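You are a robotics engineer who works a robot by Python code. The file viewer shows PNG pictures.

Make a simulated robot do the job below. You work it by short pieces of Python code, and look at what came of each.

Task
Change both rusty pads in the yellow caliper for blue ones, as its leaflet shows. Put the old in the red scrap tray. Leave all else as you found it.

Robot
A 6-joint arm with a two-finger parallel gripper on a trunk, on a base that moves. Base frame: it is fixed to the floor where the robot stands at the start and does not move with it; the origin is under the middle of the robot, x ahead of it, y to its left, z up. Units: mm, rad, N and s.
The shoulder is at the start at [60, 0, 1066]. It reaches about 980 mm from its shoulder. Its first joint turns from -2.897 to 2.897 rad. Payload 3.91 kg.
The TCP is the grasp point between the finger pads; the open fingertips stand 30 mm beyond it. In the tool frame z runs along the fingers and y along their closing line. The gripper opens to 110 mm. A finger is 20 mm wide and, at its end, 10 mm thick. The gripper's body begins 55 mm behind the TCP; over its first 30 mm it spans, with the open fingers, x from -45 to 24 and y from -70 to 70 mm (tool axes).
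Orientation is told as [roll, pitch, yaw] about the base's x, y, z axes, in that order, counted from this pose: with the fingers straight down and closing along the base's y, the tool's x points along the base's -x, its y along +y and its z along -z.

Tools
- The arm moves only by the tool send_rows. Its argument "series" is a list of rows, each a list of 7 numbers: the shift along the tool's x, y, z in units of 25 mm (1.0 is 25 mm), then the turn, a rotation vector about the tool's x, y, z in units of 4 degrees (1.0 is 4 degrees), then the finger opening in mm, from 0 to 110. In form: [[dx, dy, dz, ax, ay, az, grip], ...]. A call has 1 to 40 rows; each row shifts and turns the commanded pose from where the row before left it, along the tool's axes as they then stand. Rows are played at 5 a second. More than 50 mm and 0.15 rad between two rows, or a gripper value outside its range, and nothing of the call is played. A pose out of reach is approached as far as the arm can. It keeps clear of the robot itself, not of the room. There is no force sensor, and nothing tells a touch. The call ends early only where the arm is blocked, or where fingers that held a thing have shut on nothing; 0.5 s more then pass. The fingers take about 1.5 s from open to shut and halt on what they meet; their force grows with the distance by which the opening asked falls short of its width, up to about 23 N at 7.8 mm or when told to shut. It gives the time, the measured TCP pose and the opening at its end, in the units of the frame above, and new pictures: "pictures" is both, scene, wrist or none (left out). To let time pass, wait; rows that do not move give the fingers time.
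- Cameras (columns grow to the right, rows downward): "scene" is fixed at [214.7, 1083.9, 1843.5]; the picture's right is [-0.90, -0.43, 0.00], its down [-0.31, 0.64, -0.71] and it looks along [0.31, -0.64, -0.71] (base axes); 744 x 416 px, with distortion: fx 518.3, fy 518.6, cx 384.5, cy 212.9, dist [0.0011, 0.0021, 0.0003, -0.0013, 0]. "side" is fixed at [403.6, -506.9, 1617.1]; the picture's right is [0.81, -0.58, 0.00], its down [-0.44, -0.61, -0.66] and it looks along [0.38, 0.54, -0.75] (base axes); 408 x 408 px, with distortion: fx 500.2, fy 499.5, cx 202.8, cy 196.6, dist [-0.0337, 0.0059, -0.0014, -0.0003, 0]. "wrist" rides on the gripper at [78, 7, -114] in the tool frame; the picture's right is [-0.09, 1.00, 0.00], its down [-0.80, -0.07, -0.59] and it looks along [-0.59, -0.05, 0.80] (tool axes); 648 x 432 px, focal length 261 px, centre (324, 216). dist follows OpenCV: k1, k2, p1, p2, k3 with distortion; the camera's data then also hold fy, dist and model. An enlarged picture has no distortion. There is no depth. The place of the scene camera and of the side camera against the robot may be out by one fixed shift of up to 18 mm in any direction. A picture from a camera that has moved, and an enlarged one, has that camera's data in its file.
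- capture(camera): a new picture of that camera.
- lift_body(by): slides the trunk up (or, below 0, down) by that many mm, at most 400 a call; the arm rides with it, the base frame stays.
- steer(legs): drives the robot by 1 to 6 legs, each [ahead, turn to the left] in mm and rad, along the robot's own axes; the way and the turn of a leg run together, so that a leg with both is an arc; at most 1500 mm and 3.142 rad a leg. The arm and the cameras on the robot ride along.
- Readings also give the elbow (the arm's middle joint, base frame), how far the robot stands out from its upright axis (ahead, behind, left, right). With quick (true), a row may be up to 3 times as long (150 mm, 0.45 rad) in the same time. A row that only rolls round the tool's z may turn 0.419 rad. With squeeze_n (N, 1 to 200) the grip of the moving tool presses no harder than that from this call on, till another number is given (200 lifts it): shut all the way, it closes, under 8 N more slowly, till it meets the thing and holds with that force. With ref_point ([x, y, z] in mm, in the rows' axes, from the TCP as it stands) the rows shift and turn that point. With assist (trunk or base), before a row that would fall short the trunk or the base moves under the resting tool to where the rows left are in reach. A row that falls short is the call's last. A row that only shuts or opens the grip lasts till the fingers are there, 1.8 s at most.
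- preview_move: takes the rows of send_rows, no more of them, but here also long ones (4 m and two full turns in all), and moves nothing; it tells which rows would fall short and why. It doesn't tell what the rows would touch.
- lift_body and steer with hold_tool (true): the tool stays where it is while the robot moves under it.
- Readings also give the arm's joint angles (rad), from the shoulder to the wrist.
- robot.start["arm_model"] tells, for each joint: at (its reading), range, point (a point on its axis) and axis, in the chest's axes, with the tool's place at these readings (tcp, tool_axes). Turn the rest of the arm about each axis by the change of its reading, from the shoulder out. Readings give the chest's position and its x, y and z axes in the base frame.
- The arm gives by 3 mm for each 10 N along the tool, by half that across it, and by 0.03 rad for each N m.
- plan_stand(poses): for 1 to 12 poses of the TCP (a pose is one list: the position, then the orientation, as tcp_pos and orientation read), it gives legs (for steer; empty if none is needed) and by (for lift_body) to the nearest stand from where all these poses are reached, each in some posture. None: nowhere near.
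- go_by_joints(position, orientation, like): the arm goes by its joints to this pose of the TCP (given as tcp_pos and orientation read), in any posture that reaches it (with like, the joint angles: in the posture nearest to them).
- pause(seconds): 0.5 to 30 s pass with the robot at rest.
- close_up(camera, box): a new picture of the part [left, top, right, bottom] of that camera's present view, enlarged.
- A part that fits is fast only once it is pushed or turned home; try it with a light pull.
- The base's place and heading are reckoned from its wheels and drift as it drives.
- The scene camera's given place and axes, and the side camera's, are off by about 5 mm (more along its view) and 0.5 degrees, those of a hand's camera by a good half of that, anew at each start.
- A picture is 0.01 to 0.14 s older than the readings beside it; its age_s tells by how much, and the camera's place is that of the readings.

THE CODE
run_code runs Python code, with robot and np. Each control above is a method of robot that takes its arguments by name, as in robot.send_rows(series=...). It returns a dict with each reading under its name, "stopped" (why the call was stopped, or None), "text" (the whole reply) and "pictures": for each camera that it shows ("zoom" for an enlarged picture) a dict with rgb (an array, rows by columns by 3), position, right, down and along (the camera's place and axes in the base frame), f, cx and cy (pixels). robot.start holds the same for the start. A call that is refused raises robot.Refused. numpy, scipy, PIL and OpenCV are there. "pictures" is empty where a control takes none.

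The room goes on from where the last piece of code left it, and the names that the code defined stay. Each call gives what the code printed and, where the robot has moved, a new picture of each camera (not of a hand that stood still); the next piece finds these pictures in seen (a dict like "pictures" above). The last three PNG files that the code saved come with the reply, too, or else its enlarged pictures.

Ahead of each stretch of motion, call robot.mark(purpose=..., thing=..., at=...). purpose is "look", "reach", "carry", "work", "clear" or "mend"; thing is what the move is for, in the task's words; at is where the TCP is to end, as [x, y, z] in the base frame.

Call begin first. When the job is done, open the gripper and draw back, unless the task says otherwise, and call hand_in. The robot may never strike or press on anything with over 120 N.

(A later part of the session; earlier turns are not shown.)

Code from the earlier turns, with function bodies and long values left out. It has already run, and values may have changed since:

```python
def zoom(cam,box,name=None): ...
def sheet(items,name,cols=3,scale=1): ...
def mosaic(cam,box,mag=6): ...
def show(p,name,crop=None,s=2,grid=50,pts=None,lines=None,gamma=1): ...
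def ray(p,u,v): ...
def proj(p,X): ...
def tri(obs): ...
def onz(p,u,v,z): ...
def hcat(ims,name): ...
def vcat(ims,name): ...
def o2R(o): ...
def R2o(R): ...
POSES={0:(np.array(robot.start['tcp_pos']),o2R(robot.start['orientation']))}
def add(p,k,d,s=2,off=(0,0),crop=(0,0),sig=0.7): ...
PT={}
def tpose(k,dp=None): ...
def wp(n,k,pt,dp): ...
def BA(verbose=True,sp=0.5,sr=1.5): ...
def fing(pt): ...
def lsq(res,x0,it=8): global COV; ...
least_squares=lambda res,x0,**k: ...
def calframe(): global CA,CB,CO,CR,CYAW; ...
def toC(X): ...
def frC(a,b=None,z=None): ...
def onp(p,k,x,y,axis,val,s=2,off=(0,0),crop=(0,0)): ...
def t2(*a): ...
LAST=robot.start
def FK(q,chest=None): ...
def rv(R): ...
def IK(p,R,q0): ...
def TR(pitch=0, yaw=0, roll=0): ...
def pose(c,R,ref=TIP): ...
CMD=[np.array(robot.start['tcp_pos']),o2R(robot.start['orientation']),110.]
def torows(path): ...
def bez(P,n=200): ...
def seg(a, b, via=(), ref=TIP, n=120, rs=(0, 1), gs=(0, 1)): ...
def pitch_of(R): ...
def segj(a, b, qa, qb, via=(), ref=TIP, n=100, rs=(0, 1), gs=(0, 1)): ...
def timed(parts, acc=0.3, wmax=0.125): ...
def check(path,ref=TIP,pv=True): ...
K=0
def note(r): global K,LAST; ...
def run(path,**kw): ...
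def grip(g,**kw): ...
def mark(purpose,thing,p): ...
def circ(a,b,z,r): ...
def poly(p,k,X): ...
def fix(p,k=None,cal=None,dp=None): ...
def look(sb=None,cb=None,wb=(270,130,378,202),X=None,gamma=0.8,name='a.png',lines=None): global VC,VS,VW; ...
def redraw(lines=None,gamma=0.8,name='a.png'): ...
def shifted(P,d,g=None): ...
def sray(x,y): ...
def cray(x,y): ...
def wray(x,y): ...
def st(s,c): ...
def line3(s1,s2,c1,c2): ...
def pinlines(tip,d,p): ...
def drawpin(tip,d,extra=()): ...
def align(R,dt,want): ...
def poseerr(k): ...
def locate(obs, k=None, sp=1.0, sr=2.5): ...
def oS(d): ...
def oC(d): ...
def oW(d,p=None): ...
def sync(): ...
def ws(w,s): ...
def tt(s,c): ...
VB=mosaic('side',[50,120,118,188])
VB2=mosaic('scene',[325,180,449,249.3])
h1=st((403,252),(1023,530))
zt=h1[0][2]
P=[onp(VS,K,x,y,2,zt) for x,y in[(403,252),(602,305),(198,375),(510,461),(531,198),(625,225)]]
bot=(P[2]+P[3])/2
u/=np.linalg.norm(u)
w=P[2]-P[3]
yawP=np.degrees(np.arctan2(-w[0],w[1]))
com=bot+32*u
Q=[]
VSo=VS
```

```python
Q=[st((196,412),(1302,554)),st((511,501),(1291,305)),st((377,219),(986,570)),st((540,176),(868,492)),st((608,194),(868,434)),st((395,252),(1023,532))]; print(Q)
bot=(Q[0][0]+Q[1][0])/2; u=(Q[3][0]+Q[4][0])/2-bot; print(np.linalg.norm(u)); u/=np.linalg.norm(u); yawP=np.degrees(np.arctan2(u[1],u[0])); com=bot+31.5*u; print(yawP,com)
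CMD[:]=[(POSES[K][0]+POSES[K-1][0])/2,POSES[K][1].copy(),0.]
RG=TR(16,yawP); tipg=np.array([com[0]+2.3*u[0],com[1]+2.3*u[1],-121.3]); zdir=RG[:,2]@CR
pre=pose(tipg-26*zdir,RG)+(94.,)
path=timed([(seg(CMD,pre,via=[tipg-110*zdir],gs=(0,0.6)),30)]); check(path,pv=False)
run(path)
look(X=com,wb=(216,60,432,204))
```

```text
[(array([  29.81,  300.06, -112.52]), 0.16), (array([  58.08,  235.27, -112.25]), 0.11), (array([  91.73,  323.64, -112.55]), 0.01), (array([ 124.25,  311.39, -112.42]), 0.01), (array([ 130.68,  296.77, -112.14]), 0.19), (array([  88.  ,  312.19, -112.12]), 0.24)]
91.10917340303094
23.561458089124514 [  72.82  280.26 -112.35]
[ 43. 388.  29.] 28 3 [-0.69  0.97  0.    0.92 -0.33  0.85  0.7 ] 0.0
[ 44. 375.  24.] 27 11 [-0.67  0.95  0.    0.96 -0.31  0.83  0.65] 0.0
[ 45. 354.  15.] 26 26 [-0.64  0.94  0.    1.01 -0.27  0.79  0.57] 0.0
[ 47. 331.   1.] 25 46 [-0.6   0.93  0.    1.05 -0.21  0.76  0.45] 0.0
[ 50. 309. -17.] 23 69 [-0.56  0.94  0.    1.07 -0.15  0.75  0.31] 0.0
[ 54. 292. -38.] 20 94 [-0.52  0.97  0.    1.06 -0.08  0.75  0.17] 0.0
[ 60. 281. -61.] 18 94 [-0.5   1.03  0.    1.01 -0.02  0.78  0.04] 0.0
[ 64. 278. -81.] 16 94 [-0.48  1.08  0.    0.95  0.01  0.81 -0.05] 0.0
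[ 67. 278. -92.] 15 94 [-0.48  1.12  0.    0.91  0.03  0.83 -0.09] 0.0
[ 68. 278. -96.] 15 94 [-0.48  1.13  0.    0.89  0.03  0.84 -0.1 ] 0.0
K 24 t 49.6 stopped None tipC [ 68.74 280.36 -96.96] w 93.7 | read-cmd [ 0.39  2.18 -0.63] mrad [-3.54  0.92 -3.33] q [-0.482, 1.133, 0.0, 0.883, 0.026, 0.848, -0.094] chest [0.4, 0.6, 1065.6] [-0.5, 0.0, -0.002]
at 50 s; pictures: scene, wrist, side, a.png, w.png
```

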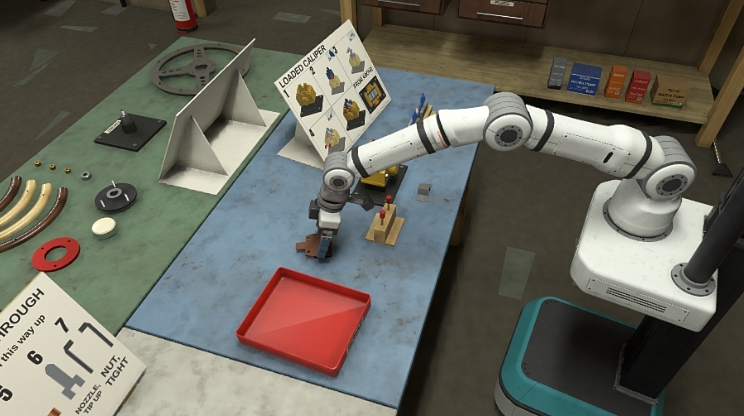

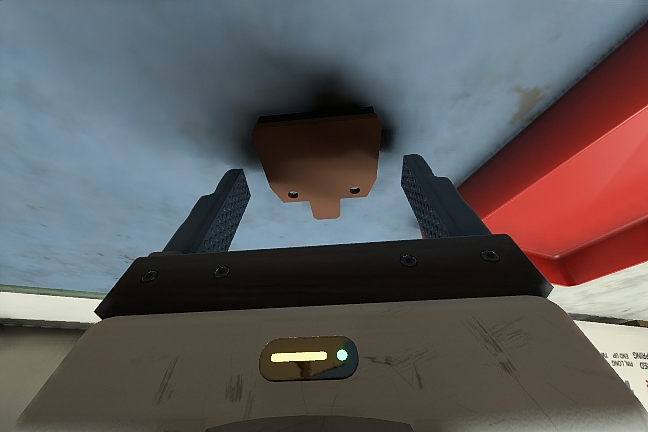

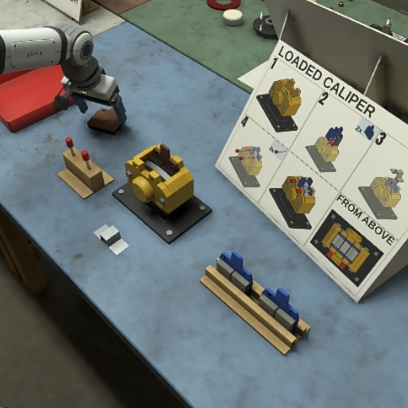

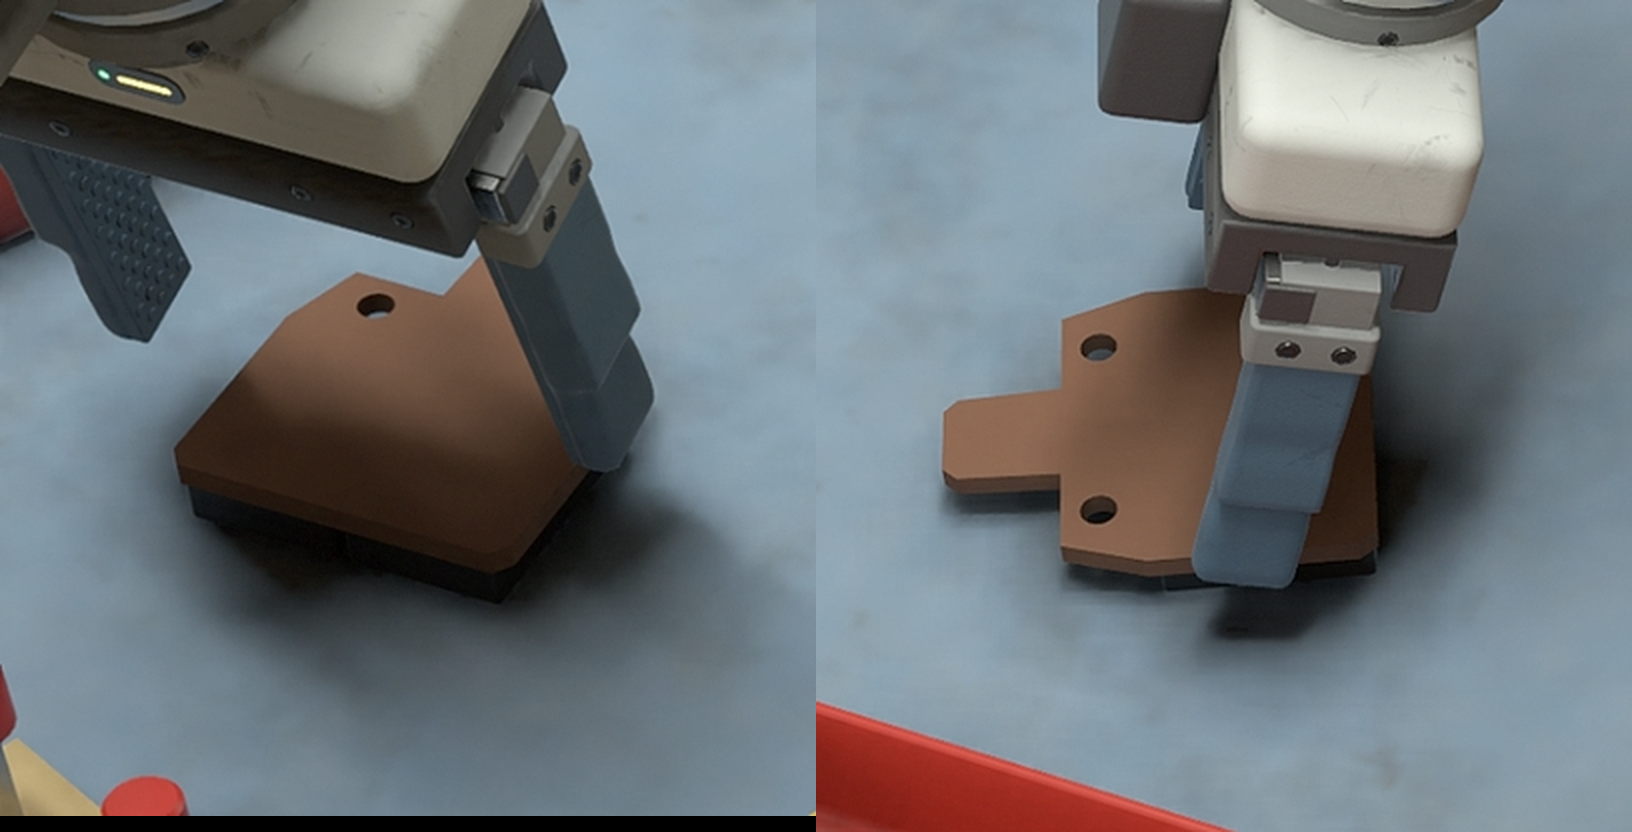

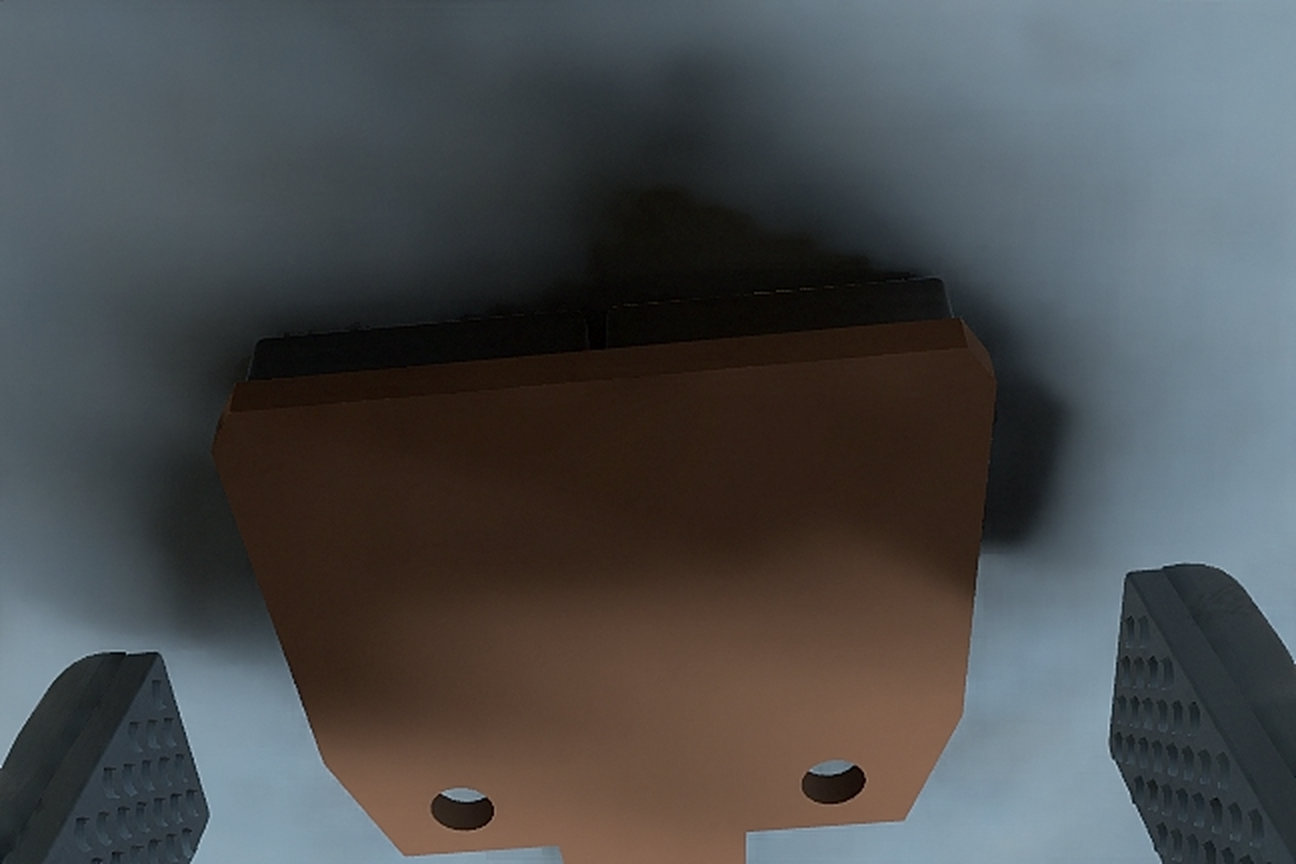

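```python
locate(oS({'T+tp':(149,343),'T+tm':(191,267),'T-sp':(549,218),'T-sm':(575,171)})+oC({'T+sm':(1288,349),'T+sp':(1343,355)})+oW({tuple(Q[0][0]):(968,348),tuple(Q[1][0]):(229,412),tuple(Q[2][0]):(906,820),tuple(Q[5][0]):(833,781)})); sync()
g=pose(tipg,RG)+(88.,); g0=shifted(g,[0,0,0],0); b=shifted(g0,[-6,4,52])
run(timed([(seg(CMD,g),9)],acc=0.2)+[g0]+timed([(seg(g0,b,via=[tipg+[0,0,30]]),11)],acc=0.12))
look(X=tipg+[0,0,55],wb=(216,100,432,244))
```

```text
res [-1.1 -0.7  0.4 -0.9  1.4 -1.9  1.1 -1.6  1.7  0.8  1.9  0.6  0.5 -1.4 -2.   2.2  0.3 -0.6  1.8  1.8] 
tip [ 67.59 280.38 -96.74] true-cmd (array([-0.77,  2.07, -0.43]), array([-2.78,  0.5 , -4.38])) true-read [-1.16  0.    0.21]
K 25 t 53.3 stopped None tipC [ 70.85 283.4  -69.13] w 75.8 | read-cmd [ 1.9  -1.77  0.16] mrad [-1.46 -1.46  3.94] q [-0.483, 1.107, 0.0, 0.862, 0.028, 0.892, -0.099] chest [0.6, 0.7, 1065.6] [-0.5, 0.0, -0.002]
at 53 s; pictures: scene, wrist, side, a.png, w.png
```

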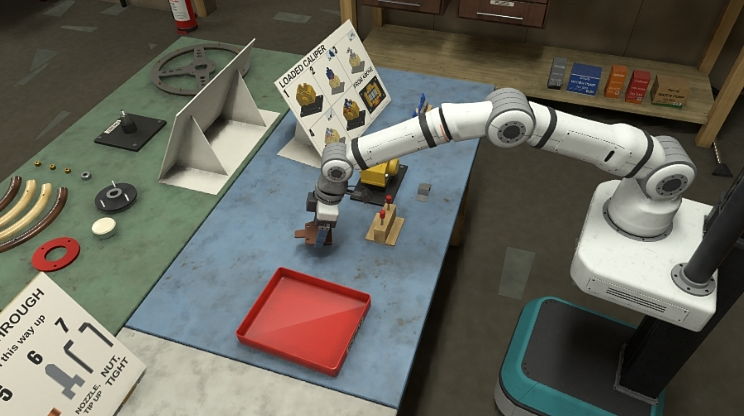

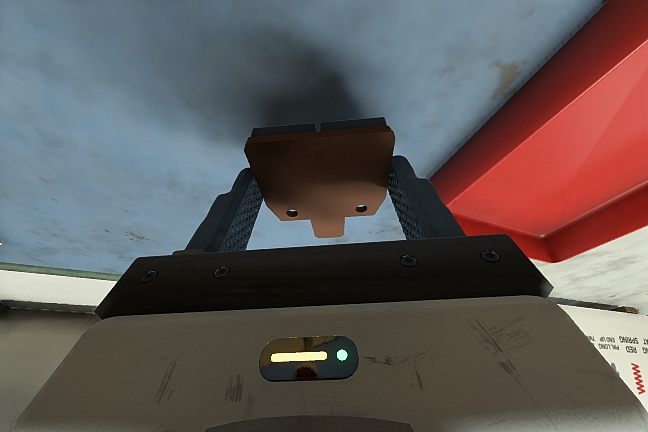

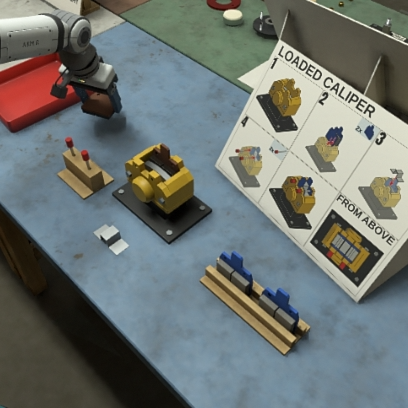

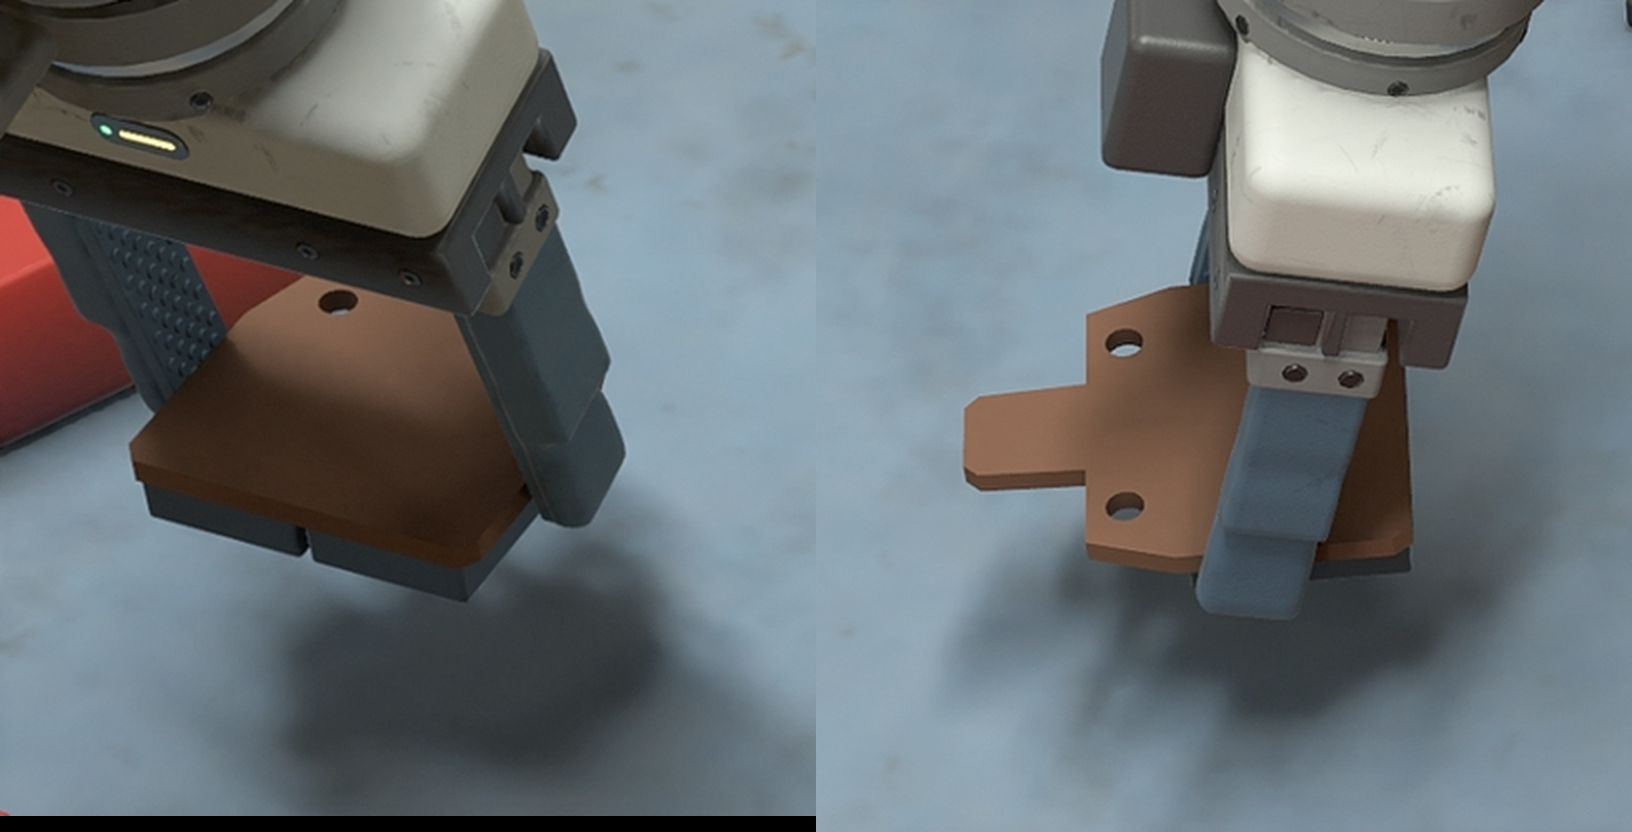

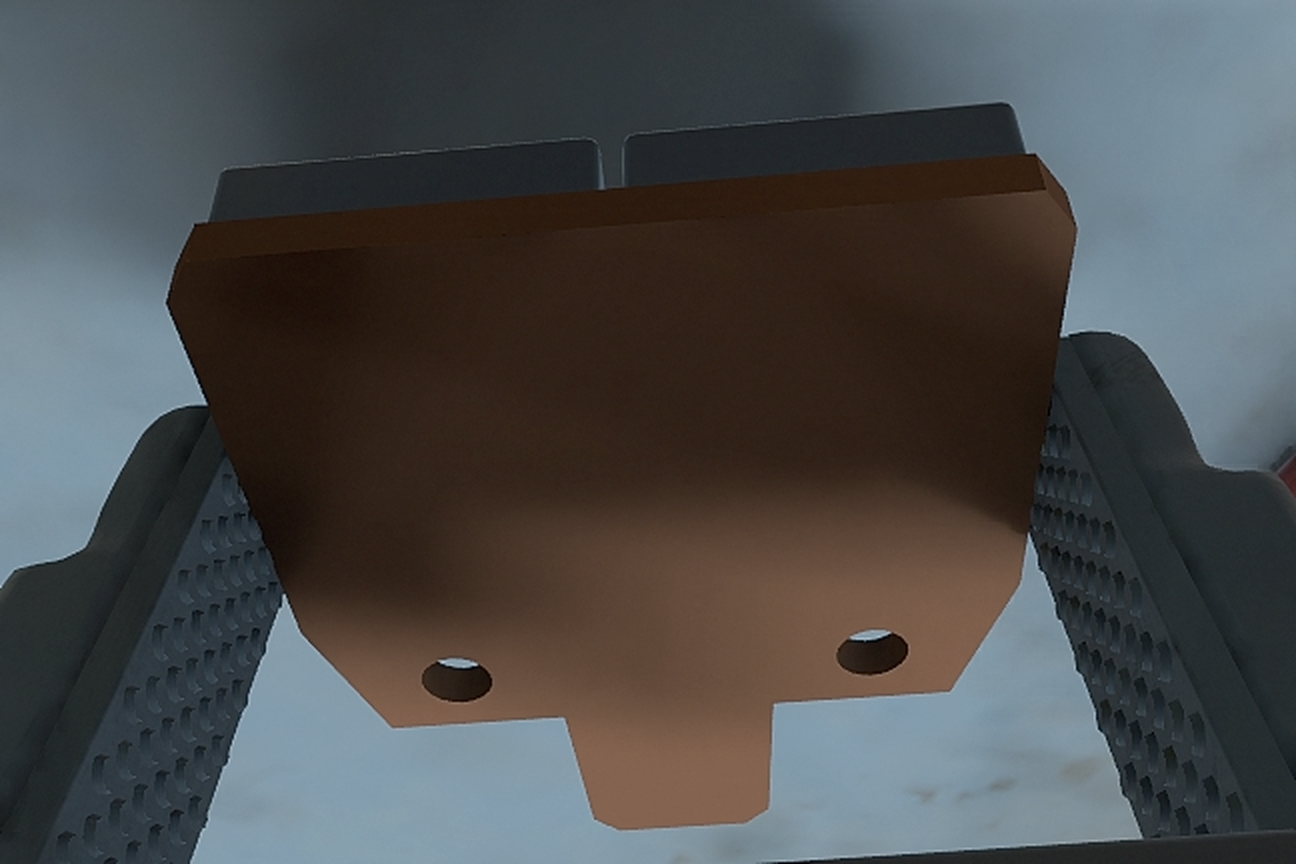

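```python
m=pose([-38,528,-100],RG)+(0.,); b=pose([-38,528,-117.3],RG)+(0.,)
path=timed([(seg(CMD,m,via=[(30,380,-55),(-38,528,-55),(-38,528,-55)]),24),(seg(m,b),6)],acc=0.15); check(path,pv=False)
mark('carry','near rusty pad to the red scrap tray',b[0]); run(path)
look(X=(-38,528,-105),wb=(162,70,486,286))
```

```text
[ 68. 288. -69.] 15 0 [-0.49  1.1   0.    0.87  0.03  0.89 -0.09] 0.0
[ 65. 296. -68.] 15 0 [-0.5   1.1   0.    0.87  0.02  0.89 -0.07] 0.0
[ 59. 309. -66.] 15 0 [-0.52  1.1   0.    0.87  0.02  0.89 -0.05] 0.0
[ 51. 328. -64.] 15 0 [-0.55  1.09  0.    0.87  0.01  0.9  -0.02] 0.0
[ 42. 349. -62.] 15 0 [-0.58  1.09  0.    0.87 -0.01  0.9   0.02] 0.0
[ 32. 371. -61.] 15 0 [-0.61  1.09  0.    0.86 -0.02  0.91  0.06] 0.0
[ 23. 392. -60.] 15 0 [-0.65  1.1   0.    0.85 -0.03  0.91  0.1 ] 0.0
[ 13. 414. -59.] 15 0 [-0.68  1.1   0.    0.83 -0.04  0.93  0.13] 0.0
[  4. 436. -58.] 15 0 [-0.71  1.12  0.    0.81 -0.05  0.94  0.17] 0.0
[ -6. 457. -58.] 15 0 [-0.74  1.13  0.    0.78 -0.06  0.96  0.21] 0.0
[-16. 479. -59.] 15 0 [-0.77  1.15  0.    0.74 -0.07  0.98  0.24] 0.0
[-25. 500. -61.] 15 0 [-0.8   1.18  0.    0.69 -0.08  1.    0.27] 0.0
[-34. 519. -69.] 15 0 [-0.83  1.21  0.    0.64 -0.09  1.02  0.3 ] 0.0
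[-38. 527. -84.] 15 0 [-0.84  1.24  0.    0.62 -0.09  1.01  0.32] 0.0
[-38. 528. -96.] 15 0 [-0.84  1.26  0.    0.62 -0.09  0.99  0.32] 0.0
[ -38.  528. -103.] 15 0 [-0.84  1.27  0.    0.62 -0.09  0.99  0.32] 0.0
[ -38.  528. -109.] 15 0 [-0.84  1.27  0.    0.62 -0.09  0.98  0.32] 0.0
[ -38.  528. -114.] 15 0 [-0.84  1.28  0.    0.62 -0.09  0.97  0.32] 0.0
[ -38.  528. -117.] 15 0 [-0.84  1.29  0.    0.62 -0.09  0.97  0.32] 0.0
K 26 t 57.2 stopped None tipC [ -37.72  526.59 -116.21] w 75.8 | read-cmd [ 0.26 -1.56  1.06] mrad [ 4.62 -0.98  2.6 ] q [-0.841, 1.274, 0.0, 0.642, -0.087, 0.953, 0.316] chest [0.5, 0.8, 1065.6] [-0.5, 0.0, -0.002]
at 57 s; pictures: scene, wrist, side, a.png, w.png
```

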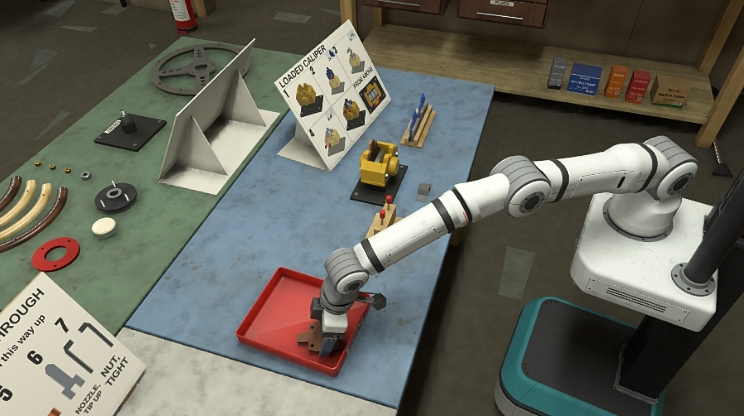

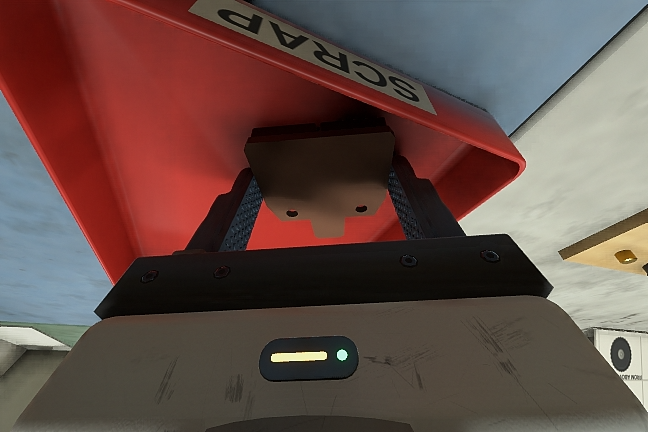

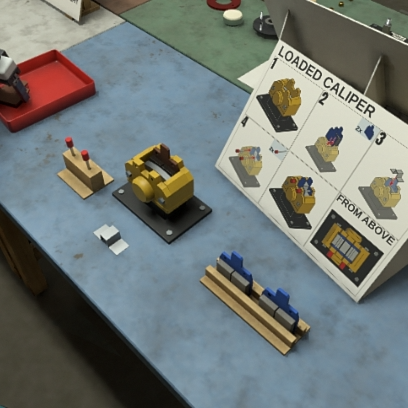

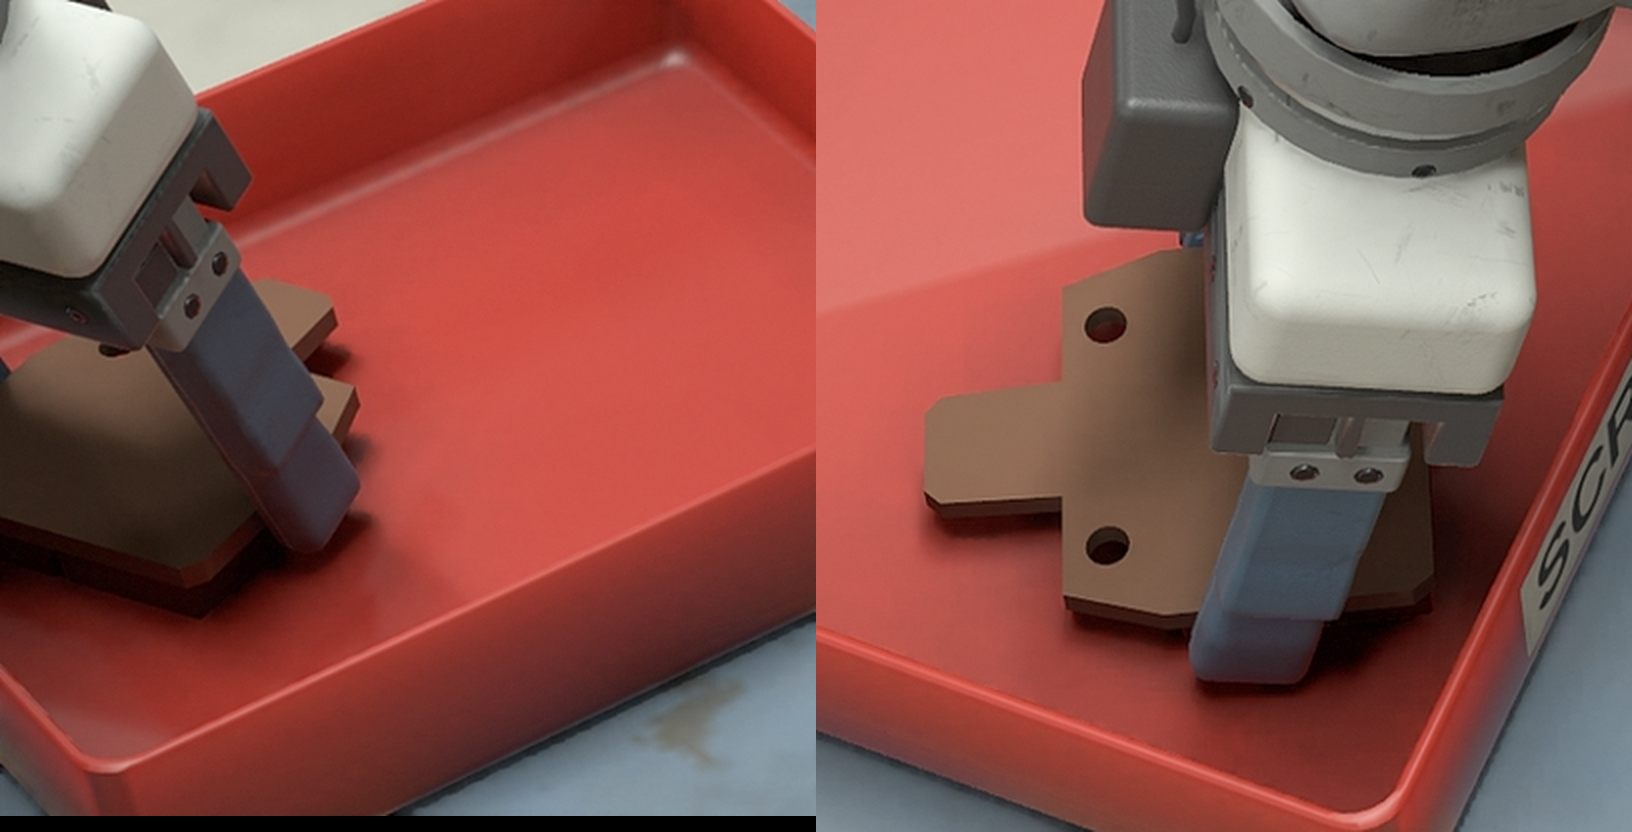

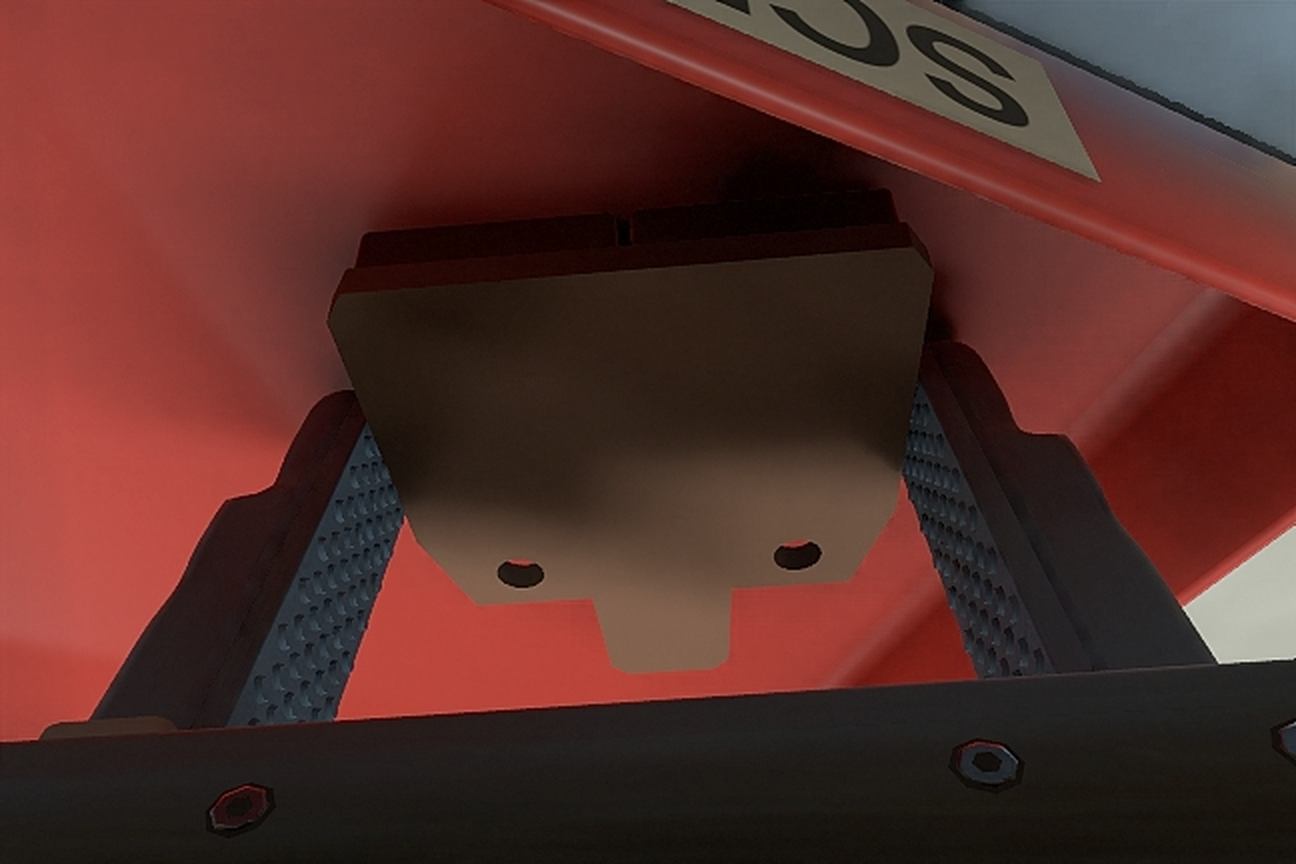

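```python
print('pad top now',st((357,386),(1063,289)))
def resync(w=0.6):
    CMD[0]=CMD[0]+w*(POSES[K][0]-CMD[0])
resync()
RQ=TR(0,90)
a0=(CMD[0],CMD[1],87.); a1=shifted(a0,[-3,-1,30]); top=pose([19.2,0,32],RQ)+(20.,)
mark('clear','near rusty pad in the scrap tray',a1[0]); grip(87)
path=timed([(seg(a0,a1),18),(seg(a1,top,via=[(-45,520,20),(-30,250,70),(19,0,110)],rs=(0.1,0.9),gs=(0.1,0.7)),40)]); check(path,pv=False)
mark('reach','far rusty pad',pose([19.2,0,-5],RQ)[0]); run(path)
look(X=(-38,528,-105),name='c.png'); VS_,VC_=VS,VC
look(X=(10,0,10),wb=(189,50,459,230))
```

```text
pad top now (array([   2.4 ,  509.54, -108.51]), 0.27)
K 27 t 58.0 stopped None tipC [ -37.02  524.8  -117.21] w 86.8 | read-cmd [ 0.75 -2.34 -0.57] mrad [ 2.38 -3.05  1.77] q [-0.841, 1.278, 0.0, 0.639, -0.089, 0.953, 0.316] chest [0.4, 0.7, 1065.6] [-0.5, 0.0, -0.002]
[ -38.  527. -111.] 15 87 [-0.84  1.27  0.    0.63 -0.09  0.97  0.32] 0.0
[-40. 526. -96.] 15 87 [-0.84  1.24  0.    0.65 -0.09  0.98  0.32] 0.0
[-41. 525. -77.] 15 87 [-0.84  1.21  0.    0.67 -0.09  1.    0.32] 0.0
[-41. 513. -52.] 15 87 [-0.83  1.15  0.    0.73 -0.09  0.99  0.3 ] 0.0
[-41. 491. -30.] 14 81 [-0.8   1.08  0.    0.81 -0.06  1.    0.19] 0.0
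[-39. 459.  -9.] 12 74 [-0.76  1.01  0.    0.89 -0.03  1.    0.04] 0.0
[-36. 425.   7.] 11 68 [-0.72  0.95  0.    0.96 -0.01  1.01 -0.1 ] 0.0
[-33. 389.  21.] 10 62 [-0.67  0.9   0.    1.02  0.01  1.02 -0.23] 0.0
[-30. 353.  32.] 9 56 [-0.62  0.85  0.    1.06  0.03  1.04 -0.36] 0.0
[-26. 316.  42.] 8 51 [-0.56  0.82  0.    1.1   0.05  1.06 -0.49] 0.0
[-22. 279.  51.] 7 46 [-0.51  0.8   0.    1.12  0.06  1.08 -0.62] 0.0
[-17. 241.  58.] 6 40 [-0.46  0.78  0.    1.13  0.06  1.11 -0.74] 0.0
[-12. 204.  64.] 5 35 [-0.4   0.77  0.    1.13  0.06  1.14 -0.87] 0.0
[ -7. 166.  69.] 4 29 [-0.35  0.77  0.    1.12  0.06  1.17 -0.99] 0.0
[ -2. 128.  72.] 3 23 [-0.29  0.78  0.    1.09  0.06  1.21 -1.12] 0.0
[ 4. 90. 72.] 2 20 [-0.24  0.79  0.    1.06  0.05  1.25 -1.26] 0.0
[10. 52. 69.] 1 20 [-0.19  0.82  0.    1.01  0.03  1.28 -1.4 ] 0.0
[14. 26. 62.] 0 20 [-0.16  0.85  0.    0.98  0.01  1.31 -1.52] 0.0
[18.  8. 52.] 0 20 [-0.14  0.87  0.    0.96  0.    1.31 -1.59] 0.0
[19.  1. 38.] 0 20 [-0.12  0.89  0.    0.97  0.    1.28 -1.6 ] 0.0
[19. -0. 32.] 0 20 [-0.12  0.89  0.    0.98  0.    1.27 -1.6 ] 0.0
K 28 t 62.8 stopped None tipC [21.02 -1.27 31.7 ] w 20.5 | read-cmd [ 1.88 -1.36 -0.3 ] mrad [ 3.    2.   -0.08] q [-0.122, 0.904, 0.0, 0.963, 0.003, 1.278, -1.602] chest [0.4, 0.6, 1065.6] [-0.5, 0.0, -0.002]
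at 63 s; pictures: scene, wrist, side, c.png, a.png, w.png
```

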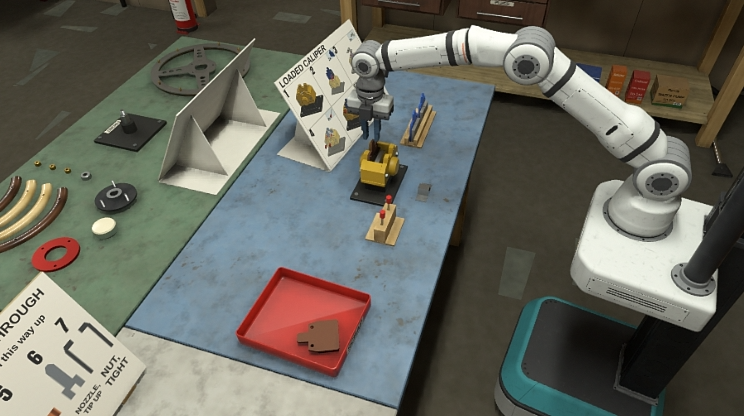

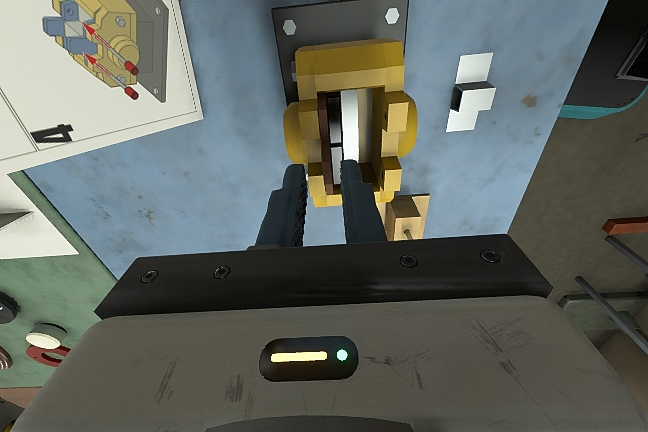

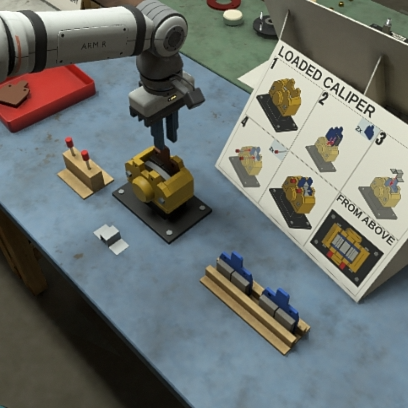

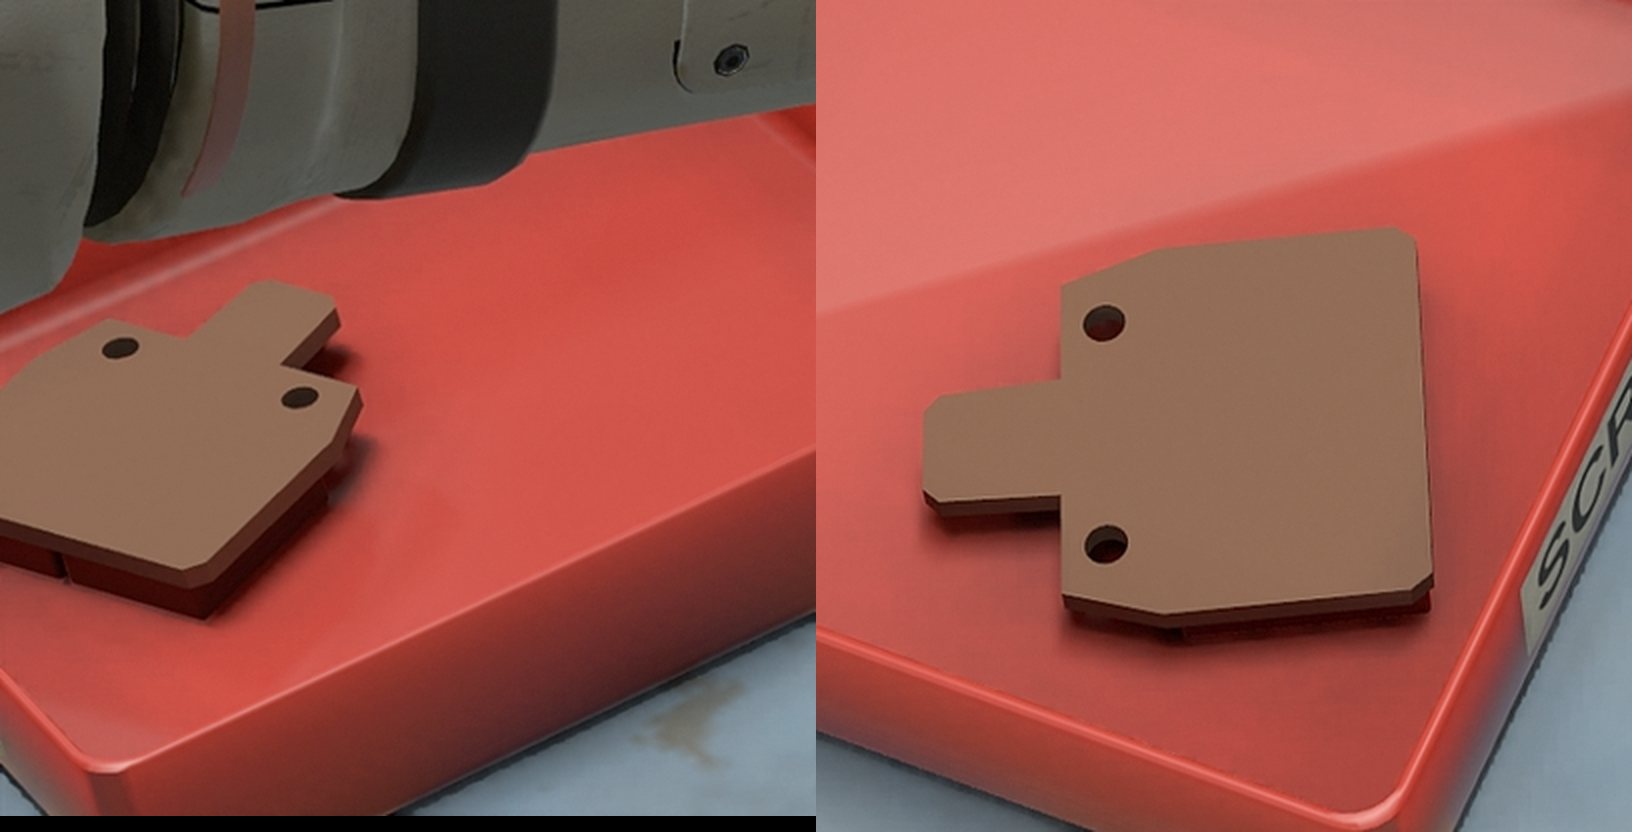

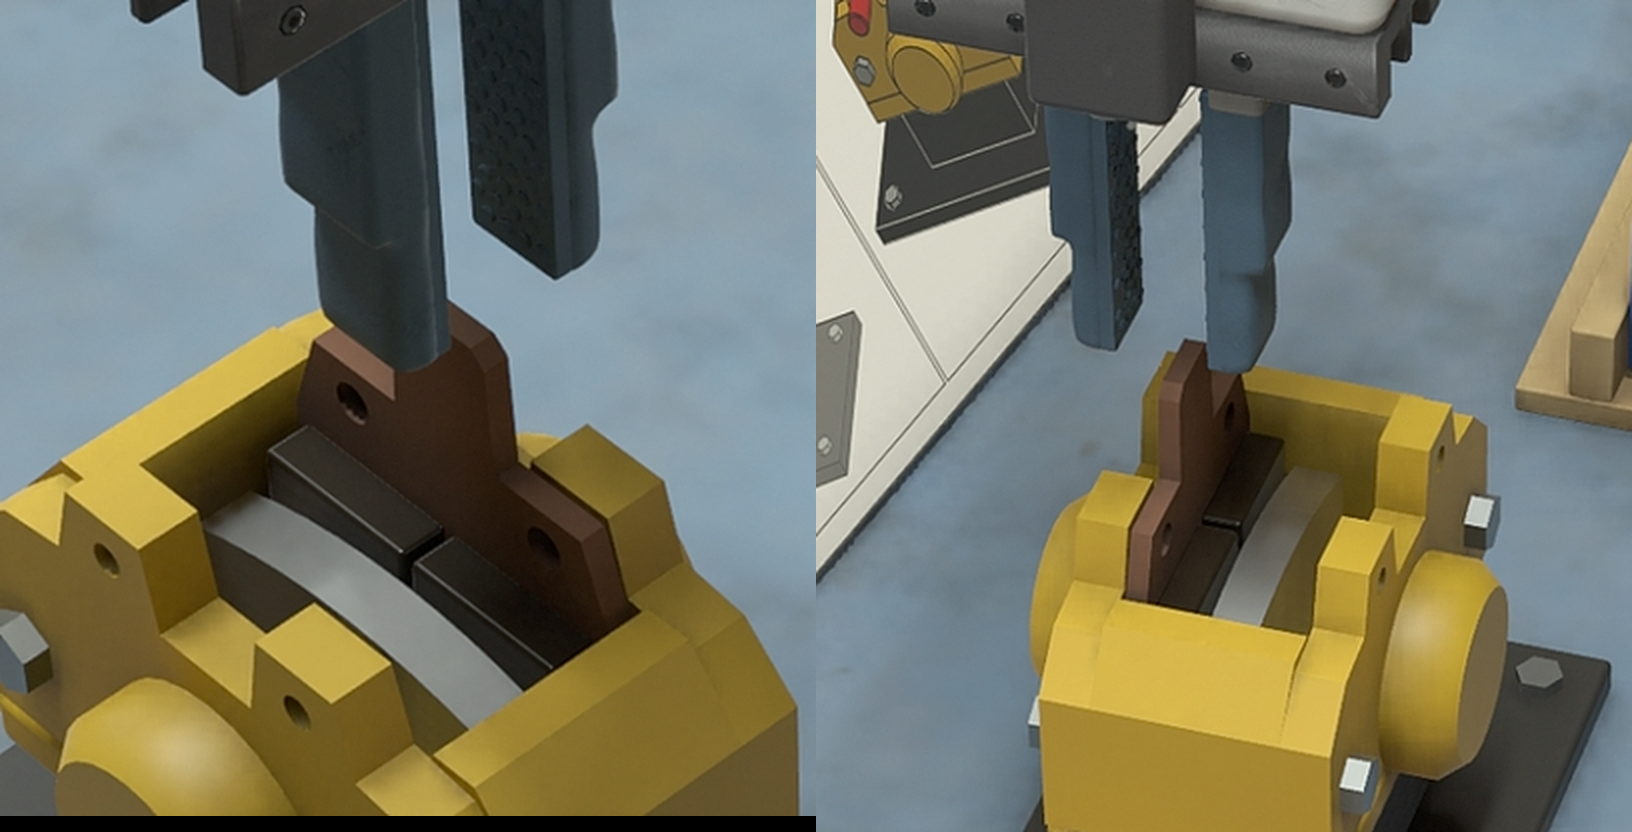

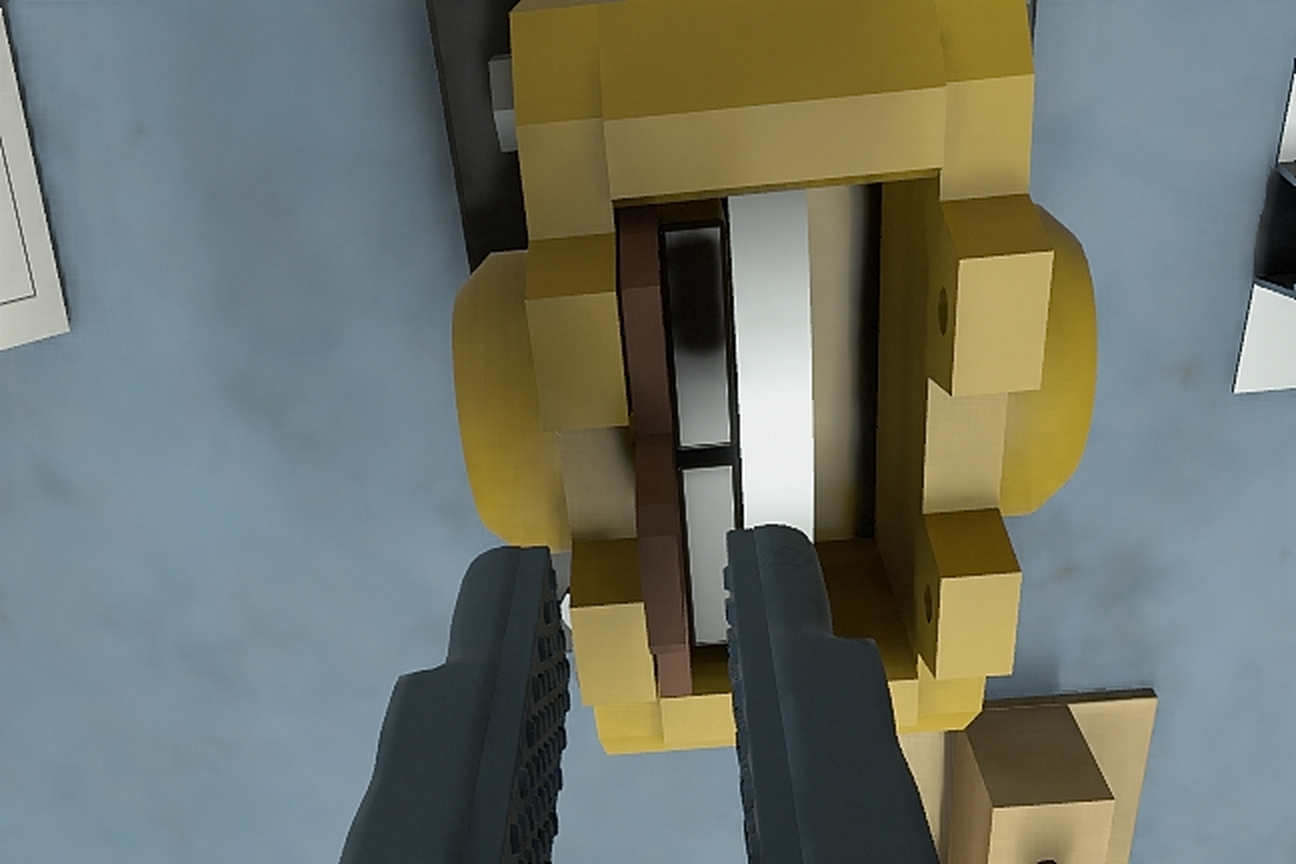

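```python
dW={'NRnr':(1054,251),'NRfr':(958,259),'NRfl':(952,395),'NRnl':(1041,389),'NLnr':(1021,572),'NLfr':(941,577),'NLfl':(937,679),'NLnl':(1012,675),'FRfr':(526,299),'FRnr':(616,290),'FRnl':(627,425),'FLfr':(571,607),'FLnr':(644,602),'FLfl':(583,705),'Knr':(1115,798),'Kfr':(993,808)}
dS={'T-tp':(555,280),'T-tm':(473,218)}; dC={'T-tm':(1116,351),'Tb1':(1335,78),'Tb2':(1241,61),'Tb4':(925,6)}
add(VW,K,dW); add(VS,K,dS); add(VC,K,dC,off=(816,0),crop=(168,0))
BA(sp=0.8,sr=2.5); calframe(); print(CO,np.degrees(CYAW))
for n in sorted(PT): print(n,toC(PT[n]) if n[0]!='T' else PT[n],end='; ')
print(); locate(oW(dW)+oS(dS)+oC(dC))
for nm,x,y,z in[('disc',727,199,-36),('disc',806,192,-36),('disc',738,450,-26),('disc',813,446,-26),('floor',882,185,-67),('floor',874,538,-67),('floor',816,541,-67),('tab',642,536,24),('tab',684,533,24),('lining',722,228,-21),('wall',612,202,-15),('wall',941,168,-15),('wall2',940,177,-20)]: print(nm,onp(VW,K,x,y,2,z))
print('disc end',st((250,492),(1207,640)), ws((816,541),(205,520)))
sync(); RQ=TR(0,90); RV=TR(0); RP=TR(75)
m=pose([19.2,0,20],RQ)+(18.,); g=pose([19.2,0,-5],RQ)+(16.,); g0=shifted(g,[0,0,0],0); b=shifted(g0,[0,0,77])
run(timed([(seg(CMD,m),10),(seg(m,g),10)],acc=0.2)+[g0])
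look(X=(10,0,10),wb=(189,50,459,230),name='b.png'); show(VW,'c.png',grid=0,gamma=.8); VWg=VW; Kg=K
if 2<LAST['width']<6.5:
    mark('carry','far rusty pad to the red scrap tray',pose([-20,448,-90],TR(60))[0])
    run(timed([(seg(CMD,b),13)],acc=0.12))
look(X=(19,0,45),wb=(189,50,459,230))
```

```text
rms 0.6444399187019053
{'side': array([ 6.85, -4.13, -5.15, -0.35,  3.35, -3.19]), 'scene': array([  6.14,  -8.55,  -4.35, -11.53, -12.81,  -1.45]), 'wrist': array([-2.54,  0.5 ,  1.58, -5.66, -2.43, -0.89])}
{0: array([-0.49,  0.49,  0.56, -0.85, -0.39,  0.67]), 1: array([ 0.17,  0.07,  0.32,  0.35, -1.08, -0.46]), 5: array([ 0.12, -0.22, -0.01,  0.  ,  0.89,  1.  ]), 8: array([-0.05, -0.76, -0.27, -1.67,  1.15,  1.82]), 10: array([ 0.7 , -0.2 , -0.43,  0.15, -2.58, -0.86]), 11: array([-0.2 , -0.74,  0.01, -0.22,  0.82, -0.36]), 14: array([-0.04, -0.57,  0.24, -1.35, -0.66, -0.53]), 15: array([ 0.47,  0.33, -0.57,  1.3 ,  1.3 ,  0.15]), 16: array([ 0.61,  1.48, -0.7 ,  0.08, -0.51, -0.42]), 19: array([ 1.15,  0.41,  0.24,  2.27,  0.48, -0.59]), 21: array([-0.96,  0.53, -0.17,  1.54, -0.06,  0.16]), 24: array([-1.15, -0.17,  0.21,  0.82, -0.3 , -1.05]), 28: array([ 0.2 ,  0.27, -1.08, -0.8 ,  0.7 ,  0.1 ])}
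bad side 0 NLnl [-2.62 -1.02]
bad scene 0 NRnl [-0.92  2.74]
bad side 0 sbR [1.06 3.25]
[735.91  84.26 946.72] 8.755926887272281
Al [ -37.31 -216.96  -60.71]; Ar [ -37.19 -263.05  -60.71]; Bl [ -37.18 -317.1   -60.72]; Br [ -37.05 -363.01  -60.68]; FLfl [34.49 31.98  0.03]; FLfr [34.42 13.99 -0.02]; FLnl [22.5  31.83  0.05]; FLnr [22.55 13.95 -0.04]; FRfl [ 34.58 -14.07  -0.  ]; FRfr [ 34.54 -31.99   0.01]; FRnl [ 22.64 -14.    -0.04]; FRnr [ 22.43 -32.08  -0.  ]; KBnl [ -85.3   219.9  -121.18]; KBnr [ -84.97  120.25 -121.2 ]; Kfl [-55.45 220.03 -77.13]; Kfr [-55.14 120.02 -77.14]; Knl [-85.35 219.87 -77.15]; Knr [-85.18 119.78 -77.17]; NLfl [-22.54  31.99   0.01]; NLfr [-22.49  13.79   0.03]; NLnl [-34.55  32.01  -0.02]; NLnr [-34.53  14.03  -0.02]; NRfl [-22.42 -14.01  -0.02]; NRfr [-22.39 -32.02   0.02]; NRnl [-34.53 -13.87  -0.01]; NRnr [-34.52 -31.89  -0.04]; Rnl [ -74.43 -190.47 -120.  ]; Rnr [ -74.09 -389.75 -120.03]; T+sm [ -5.48  17.03 -49.77]; T+sp [  5.48  17.03 -49.77]; T+tm [-9.72  0.81 30.11]; T+tp [ 9.73  0.84 30.09]; T-sm [ -5.48 -17.02 -49.77]; T-sp [  5.48 -17.04 -49.76]; T-tm [-9.72 -0.82 30.1 ]; T-tp [ 9.71 -0.88 30.06]; Tb1 [-23.35  46.01 -64.38]; Tb2 [-23.35  25.08 -64.38]; Tb3 [-23.35 -25.08 -64.39]; Tb4 [-23.35 -46.01 -64.38]; WbR [-33.84 -62.05 -66.71]; WsL [-34.6   62.05 -28.93]; WsR [-34.17 -62.05 -28.9 ]; bFL [  45.33   75.11 -113.13]; bFR [  45.14  -74.93 -113.11]; bNL [ -45.09   74.95 -113.1 ]; bNR [ -44.92  -74.85 -113.1 ]; hL [-70.4  197.94 -77.13]; hR [-70.25 141.98 -77.14]; pinL0 [-53.65  23.22  -8.98]; pinR0 [-53.57 -23.07  -9.01]; sbR [-39.46 -48.99 -46.6 ]; spfl [15.25 10.07  1.68]; spfr [ 15.5  -10.13   1.49]; 
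res [-0.4  0.2  0.7  0.1 -0.4  0.6 -0.7  0.2  0.4 -0.   0.4 -0.  -0.7  0.1 -0.3 -0.9 -0.5  0.1  0.1  0.1  0.6 -0.8 -0.8  0.1  1.4 -0.7  0.1  0.2  0.3
  0.3  0.3 -0.2  0.5 -0.2 -0.4  0.8 -0.2  0.1  0.2 -0.1 -0.   0.1 -0.  -0.3] 
tip [21.3  -0.99 30.29] true-cmd (array([ 2.04, -1.05, -1.39]), array([2.41, 2.79, 0.03])) true-read [ 0.24  0.23 -1.09]
disc [  5.9  -34.48 -36.  ]
disc [ -6.16 -34.41 -36.  ]
disc [  6.4    1.45 -26.  ]
disc [ -5.85   1.85 -26.  ]
floor [-22.4  -28.01 -67.  ]
floor [-22.34  38.98 -67.  ]
floor [-10.39  38.6  -67.  ]
tab [21.08 -8.05 24.  ]
tab [15.69 -7.99 24.  ]
lining [  7.4  -33.78 -21.  ]
wall [ 22.53 -39.79 -15.  ]
wall [-22.41 -40.1  -15.  ]
wall2 [-23.3  -37.97 -20.  ]
disc end (array([  3.04,  34.18, -27.09]), 0.57) (array([ -8.64,  23.5 , -22.84]), 6.15)
K 29 t 64.9 stopped None tipC [17.61 -0.51 -5.92] w 4.7 | read-cmd [-1.77 -0.42 -0.92] mrad [-3.   -6.   -1.61] q [-0.126, 0.915, 0.0, 1.037, -0.002, 1.185, -1.597] chest [0.5, 0.7, 1065.6] [-0.5, 0.0, -0.002]
K 30 t 67.0 stopped None tipC [18.41 -0.78 71.98] w 4.7 | read-cmd [-0.91 -0.75 -0.02] mrad [-1.   -4.   -0.61] q [-0.124, 0.866, 0.0, 0.922, 0.0, 1.351, -1.599] chest [0.7, 0.7, 1065.6] [-0.5, 0.0, -0.002]
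at 67 s; pictures: scene, wrist, side, c.png, a.png, w.png
```

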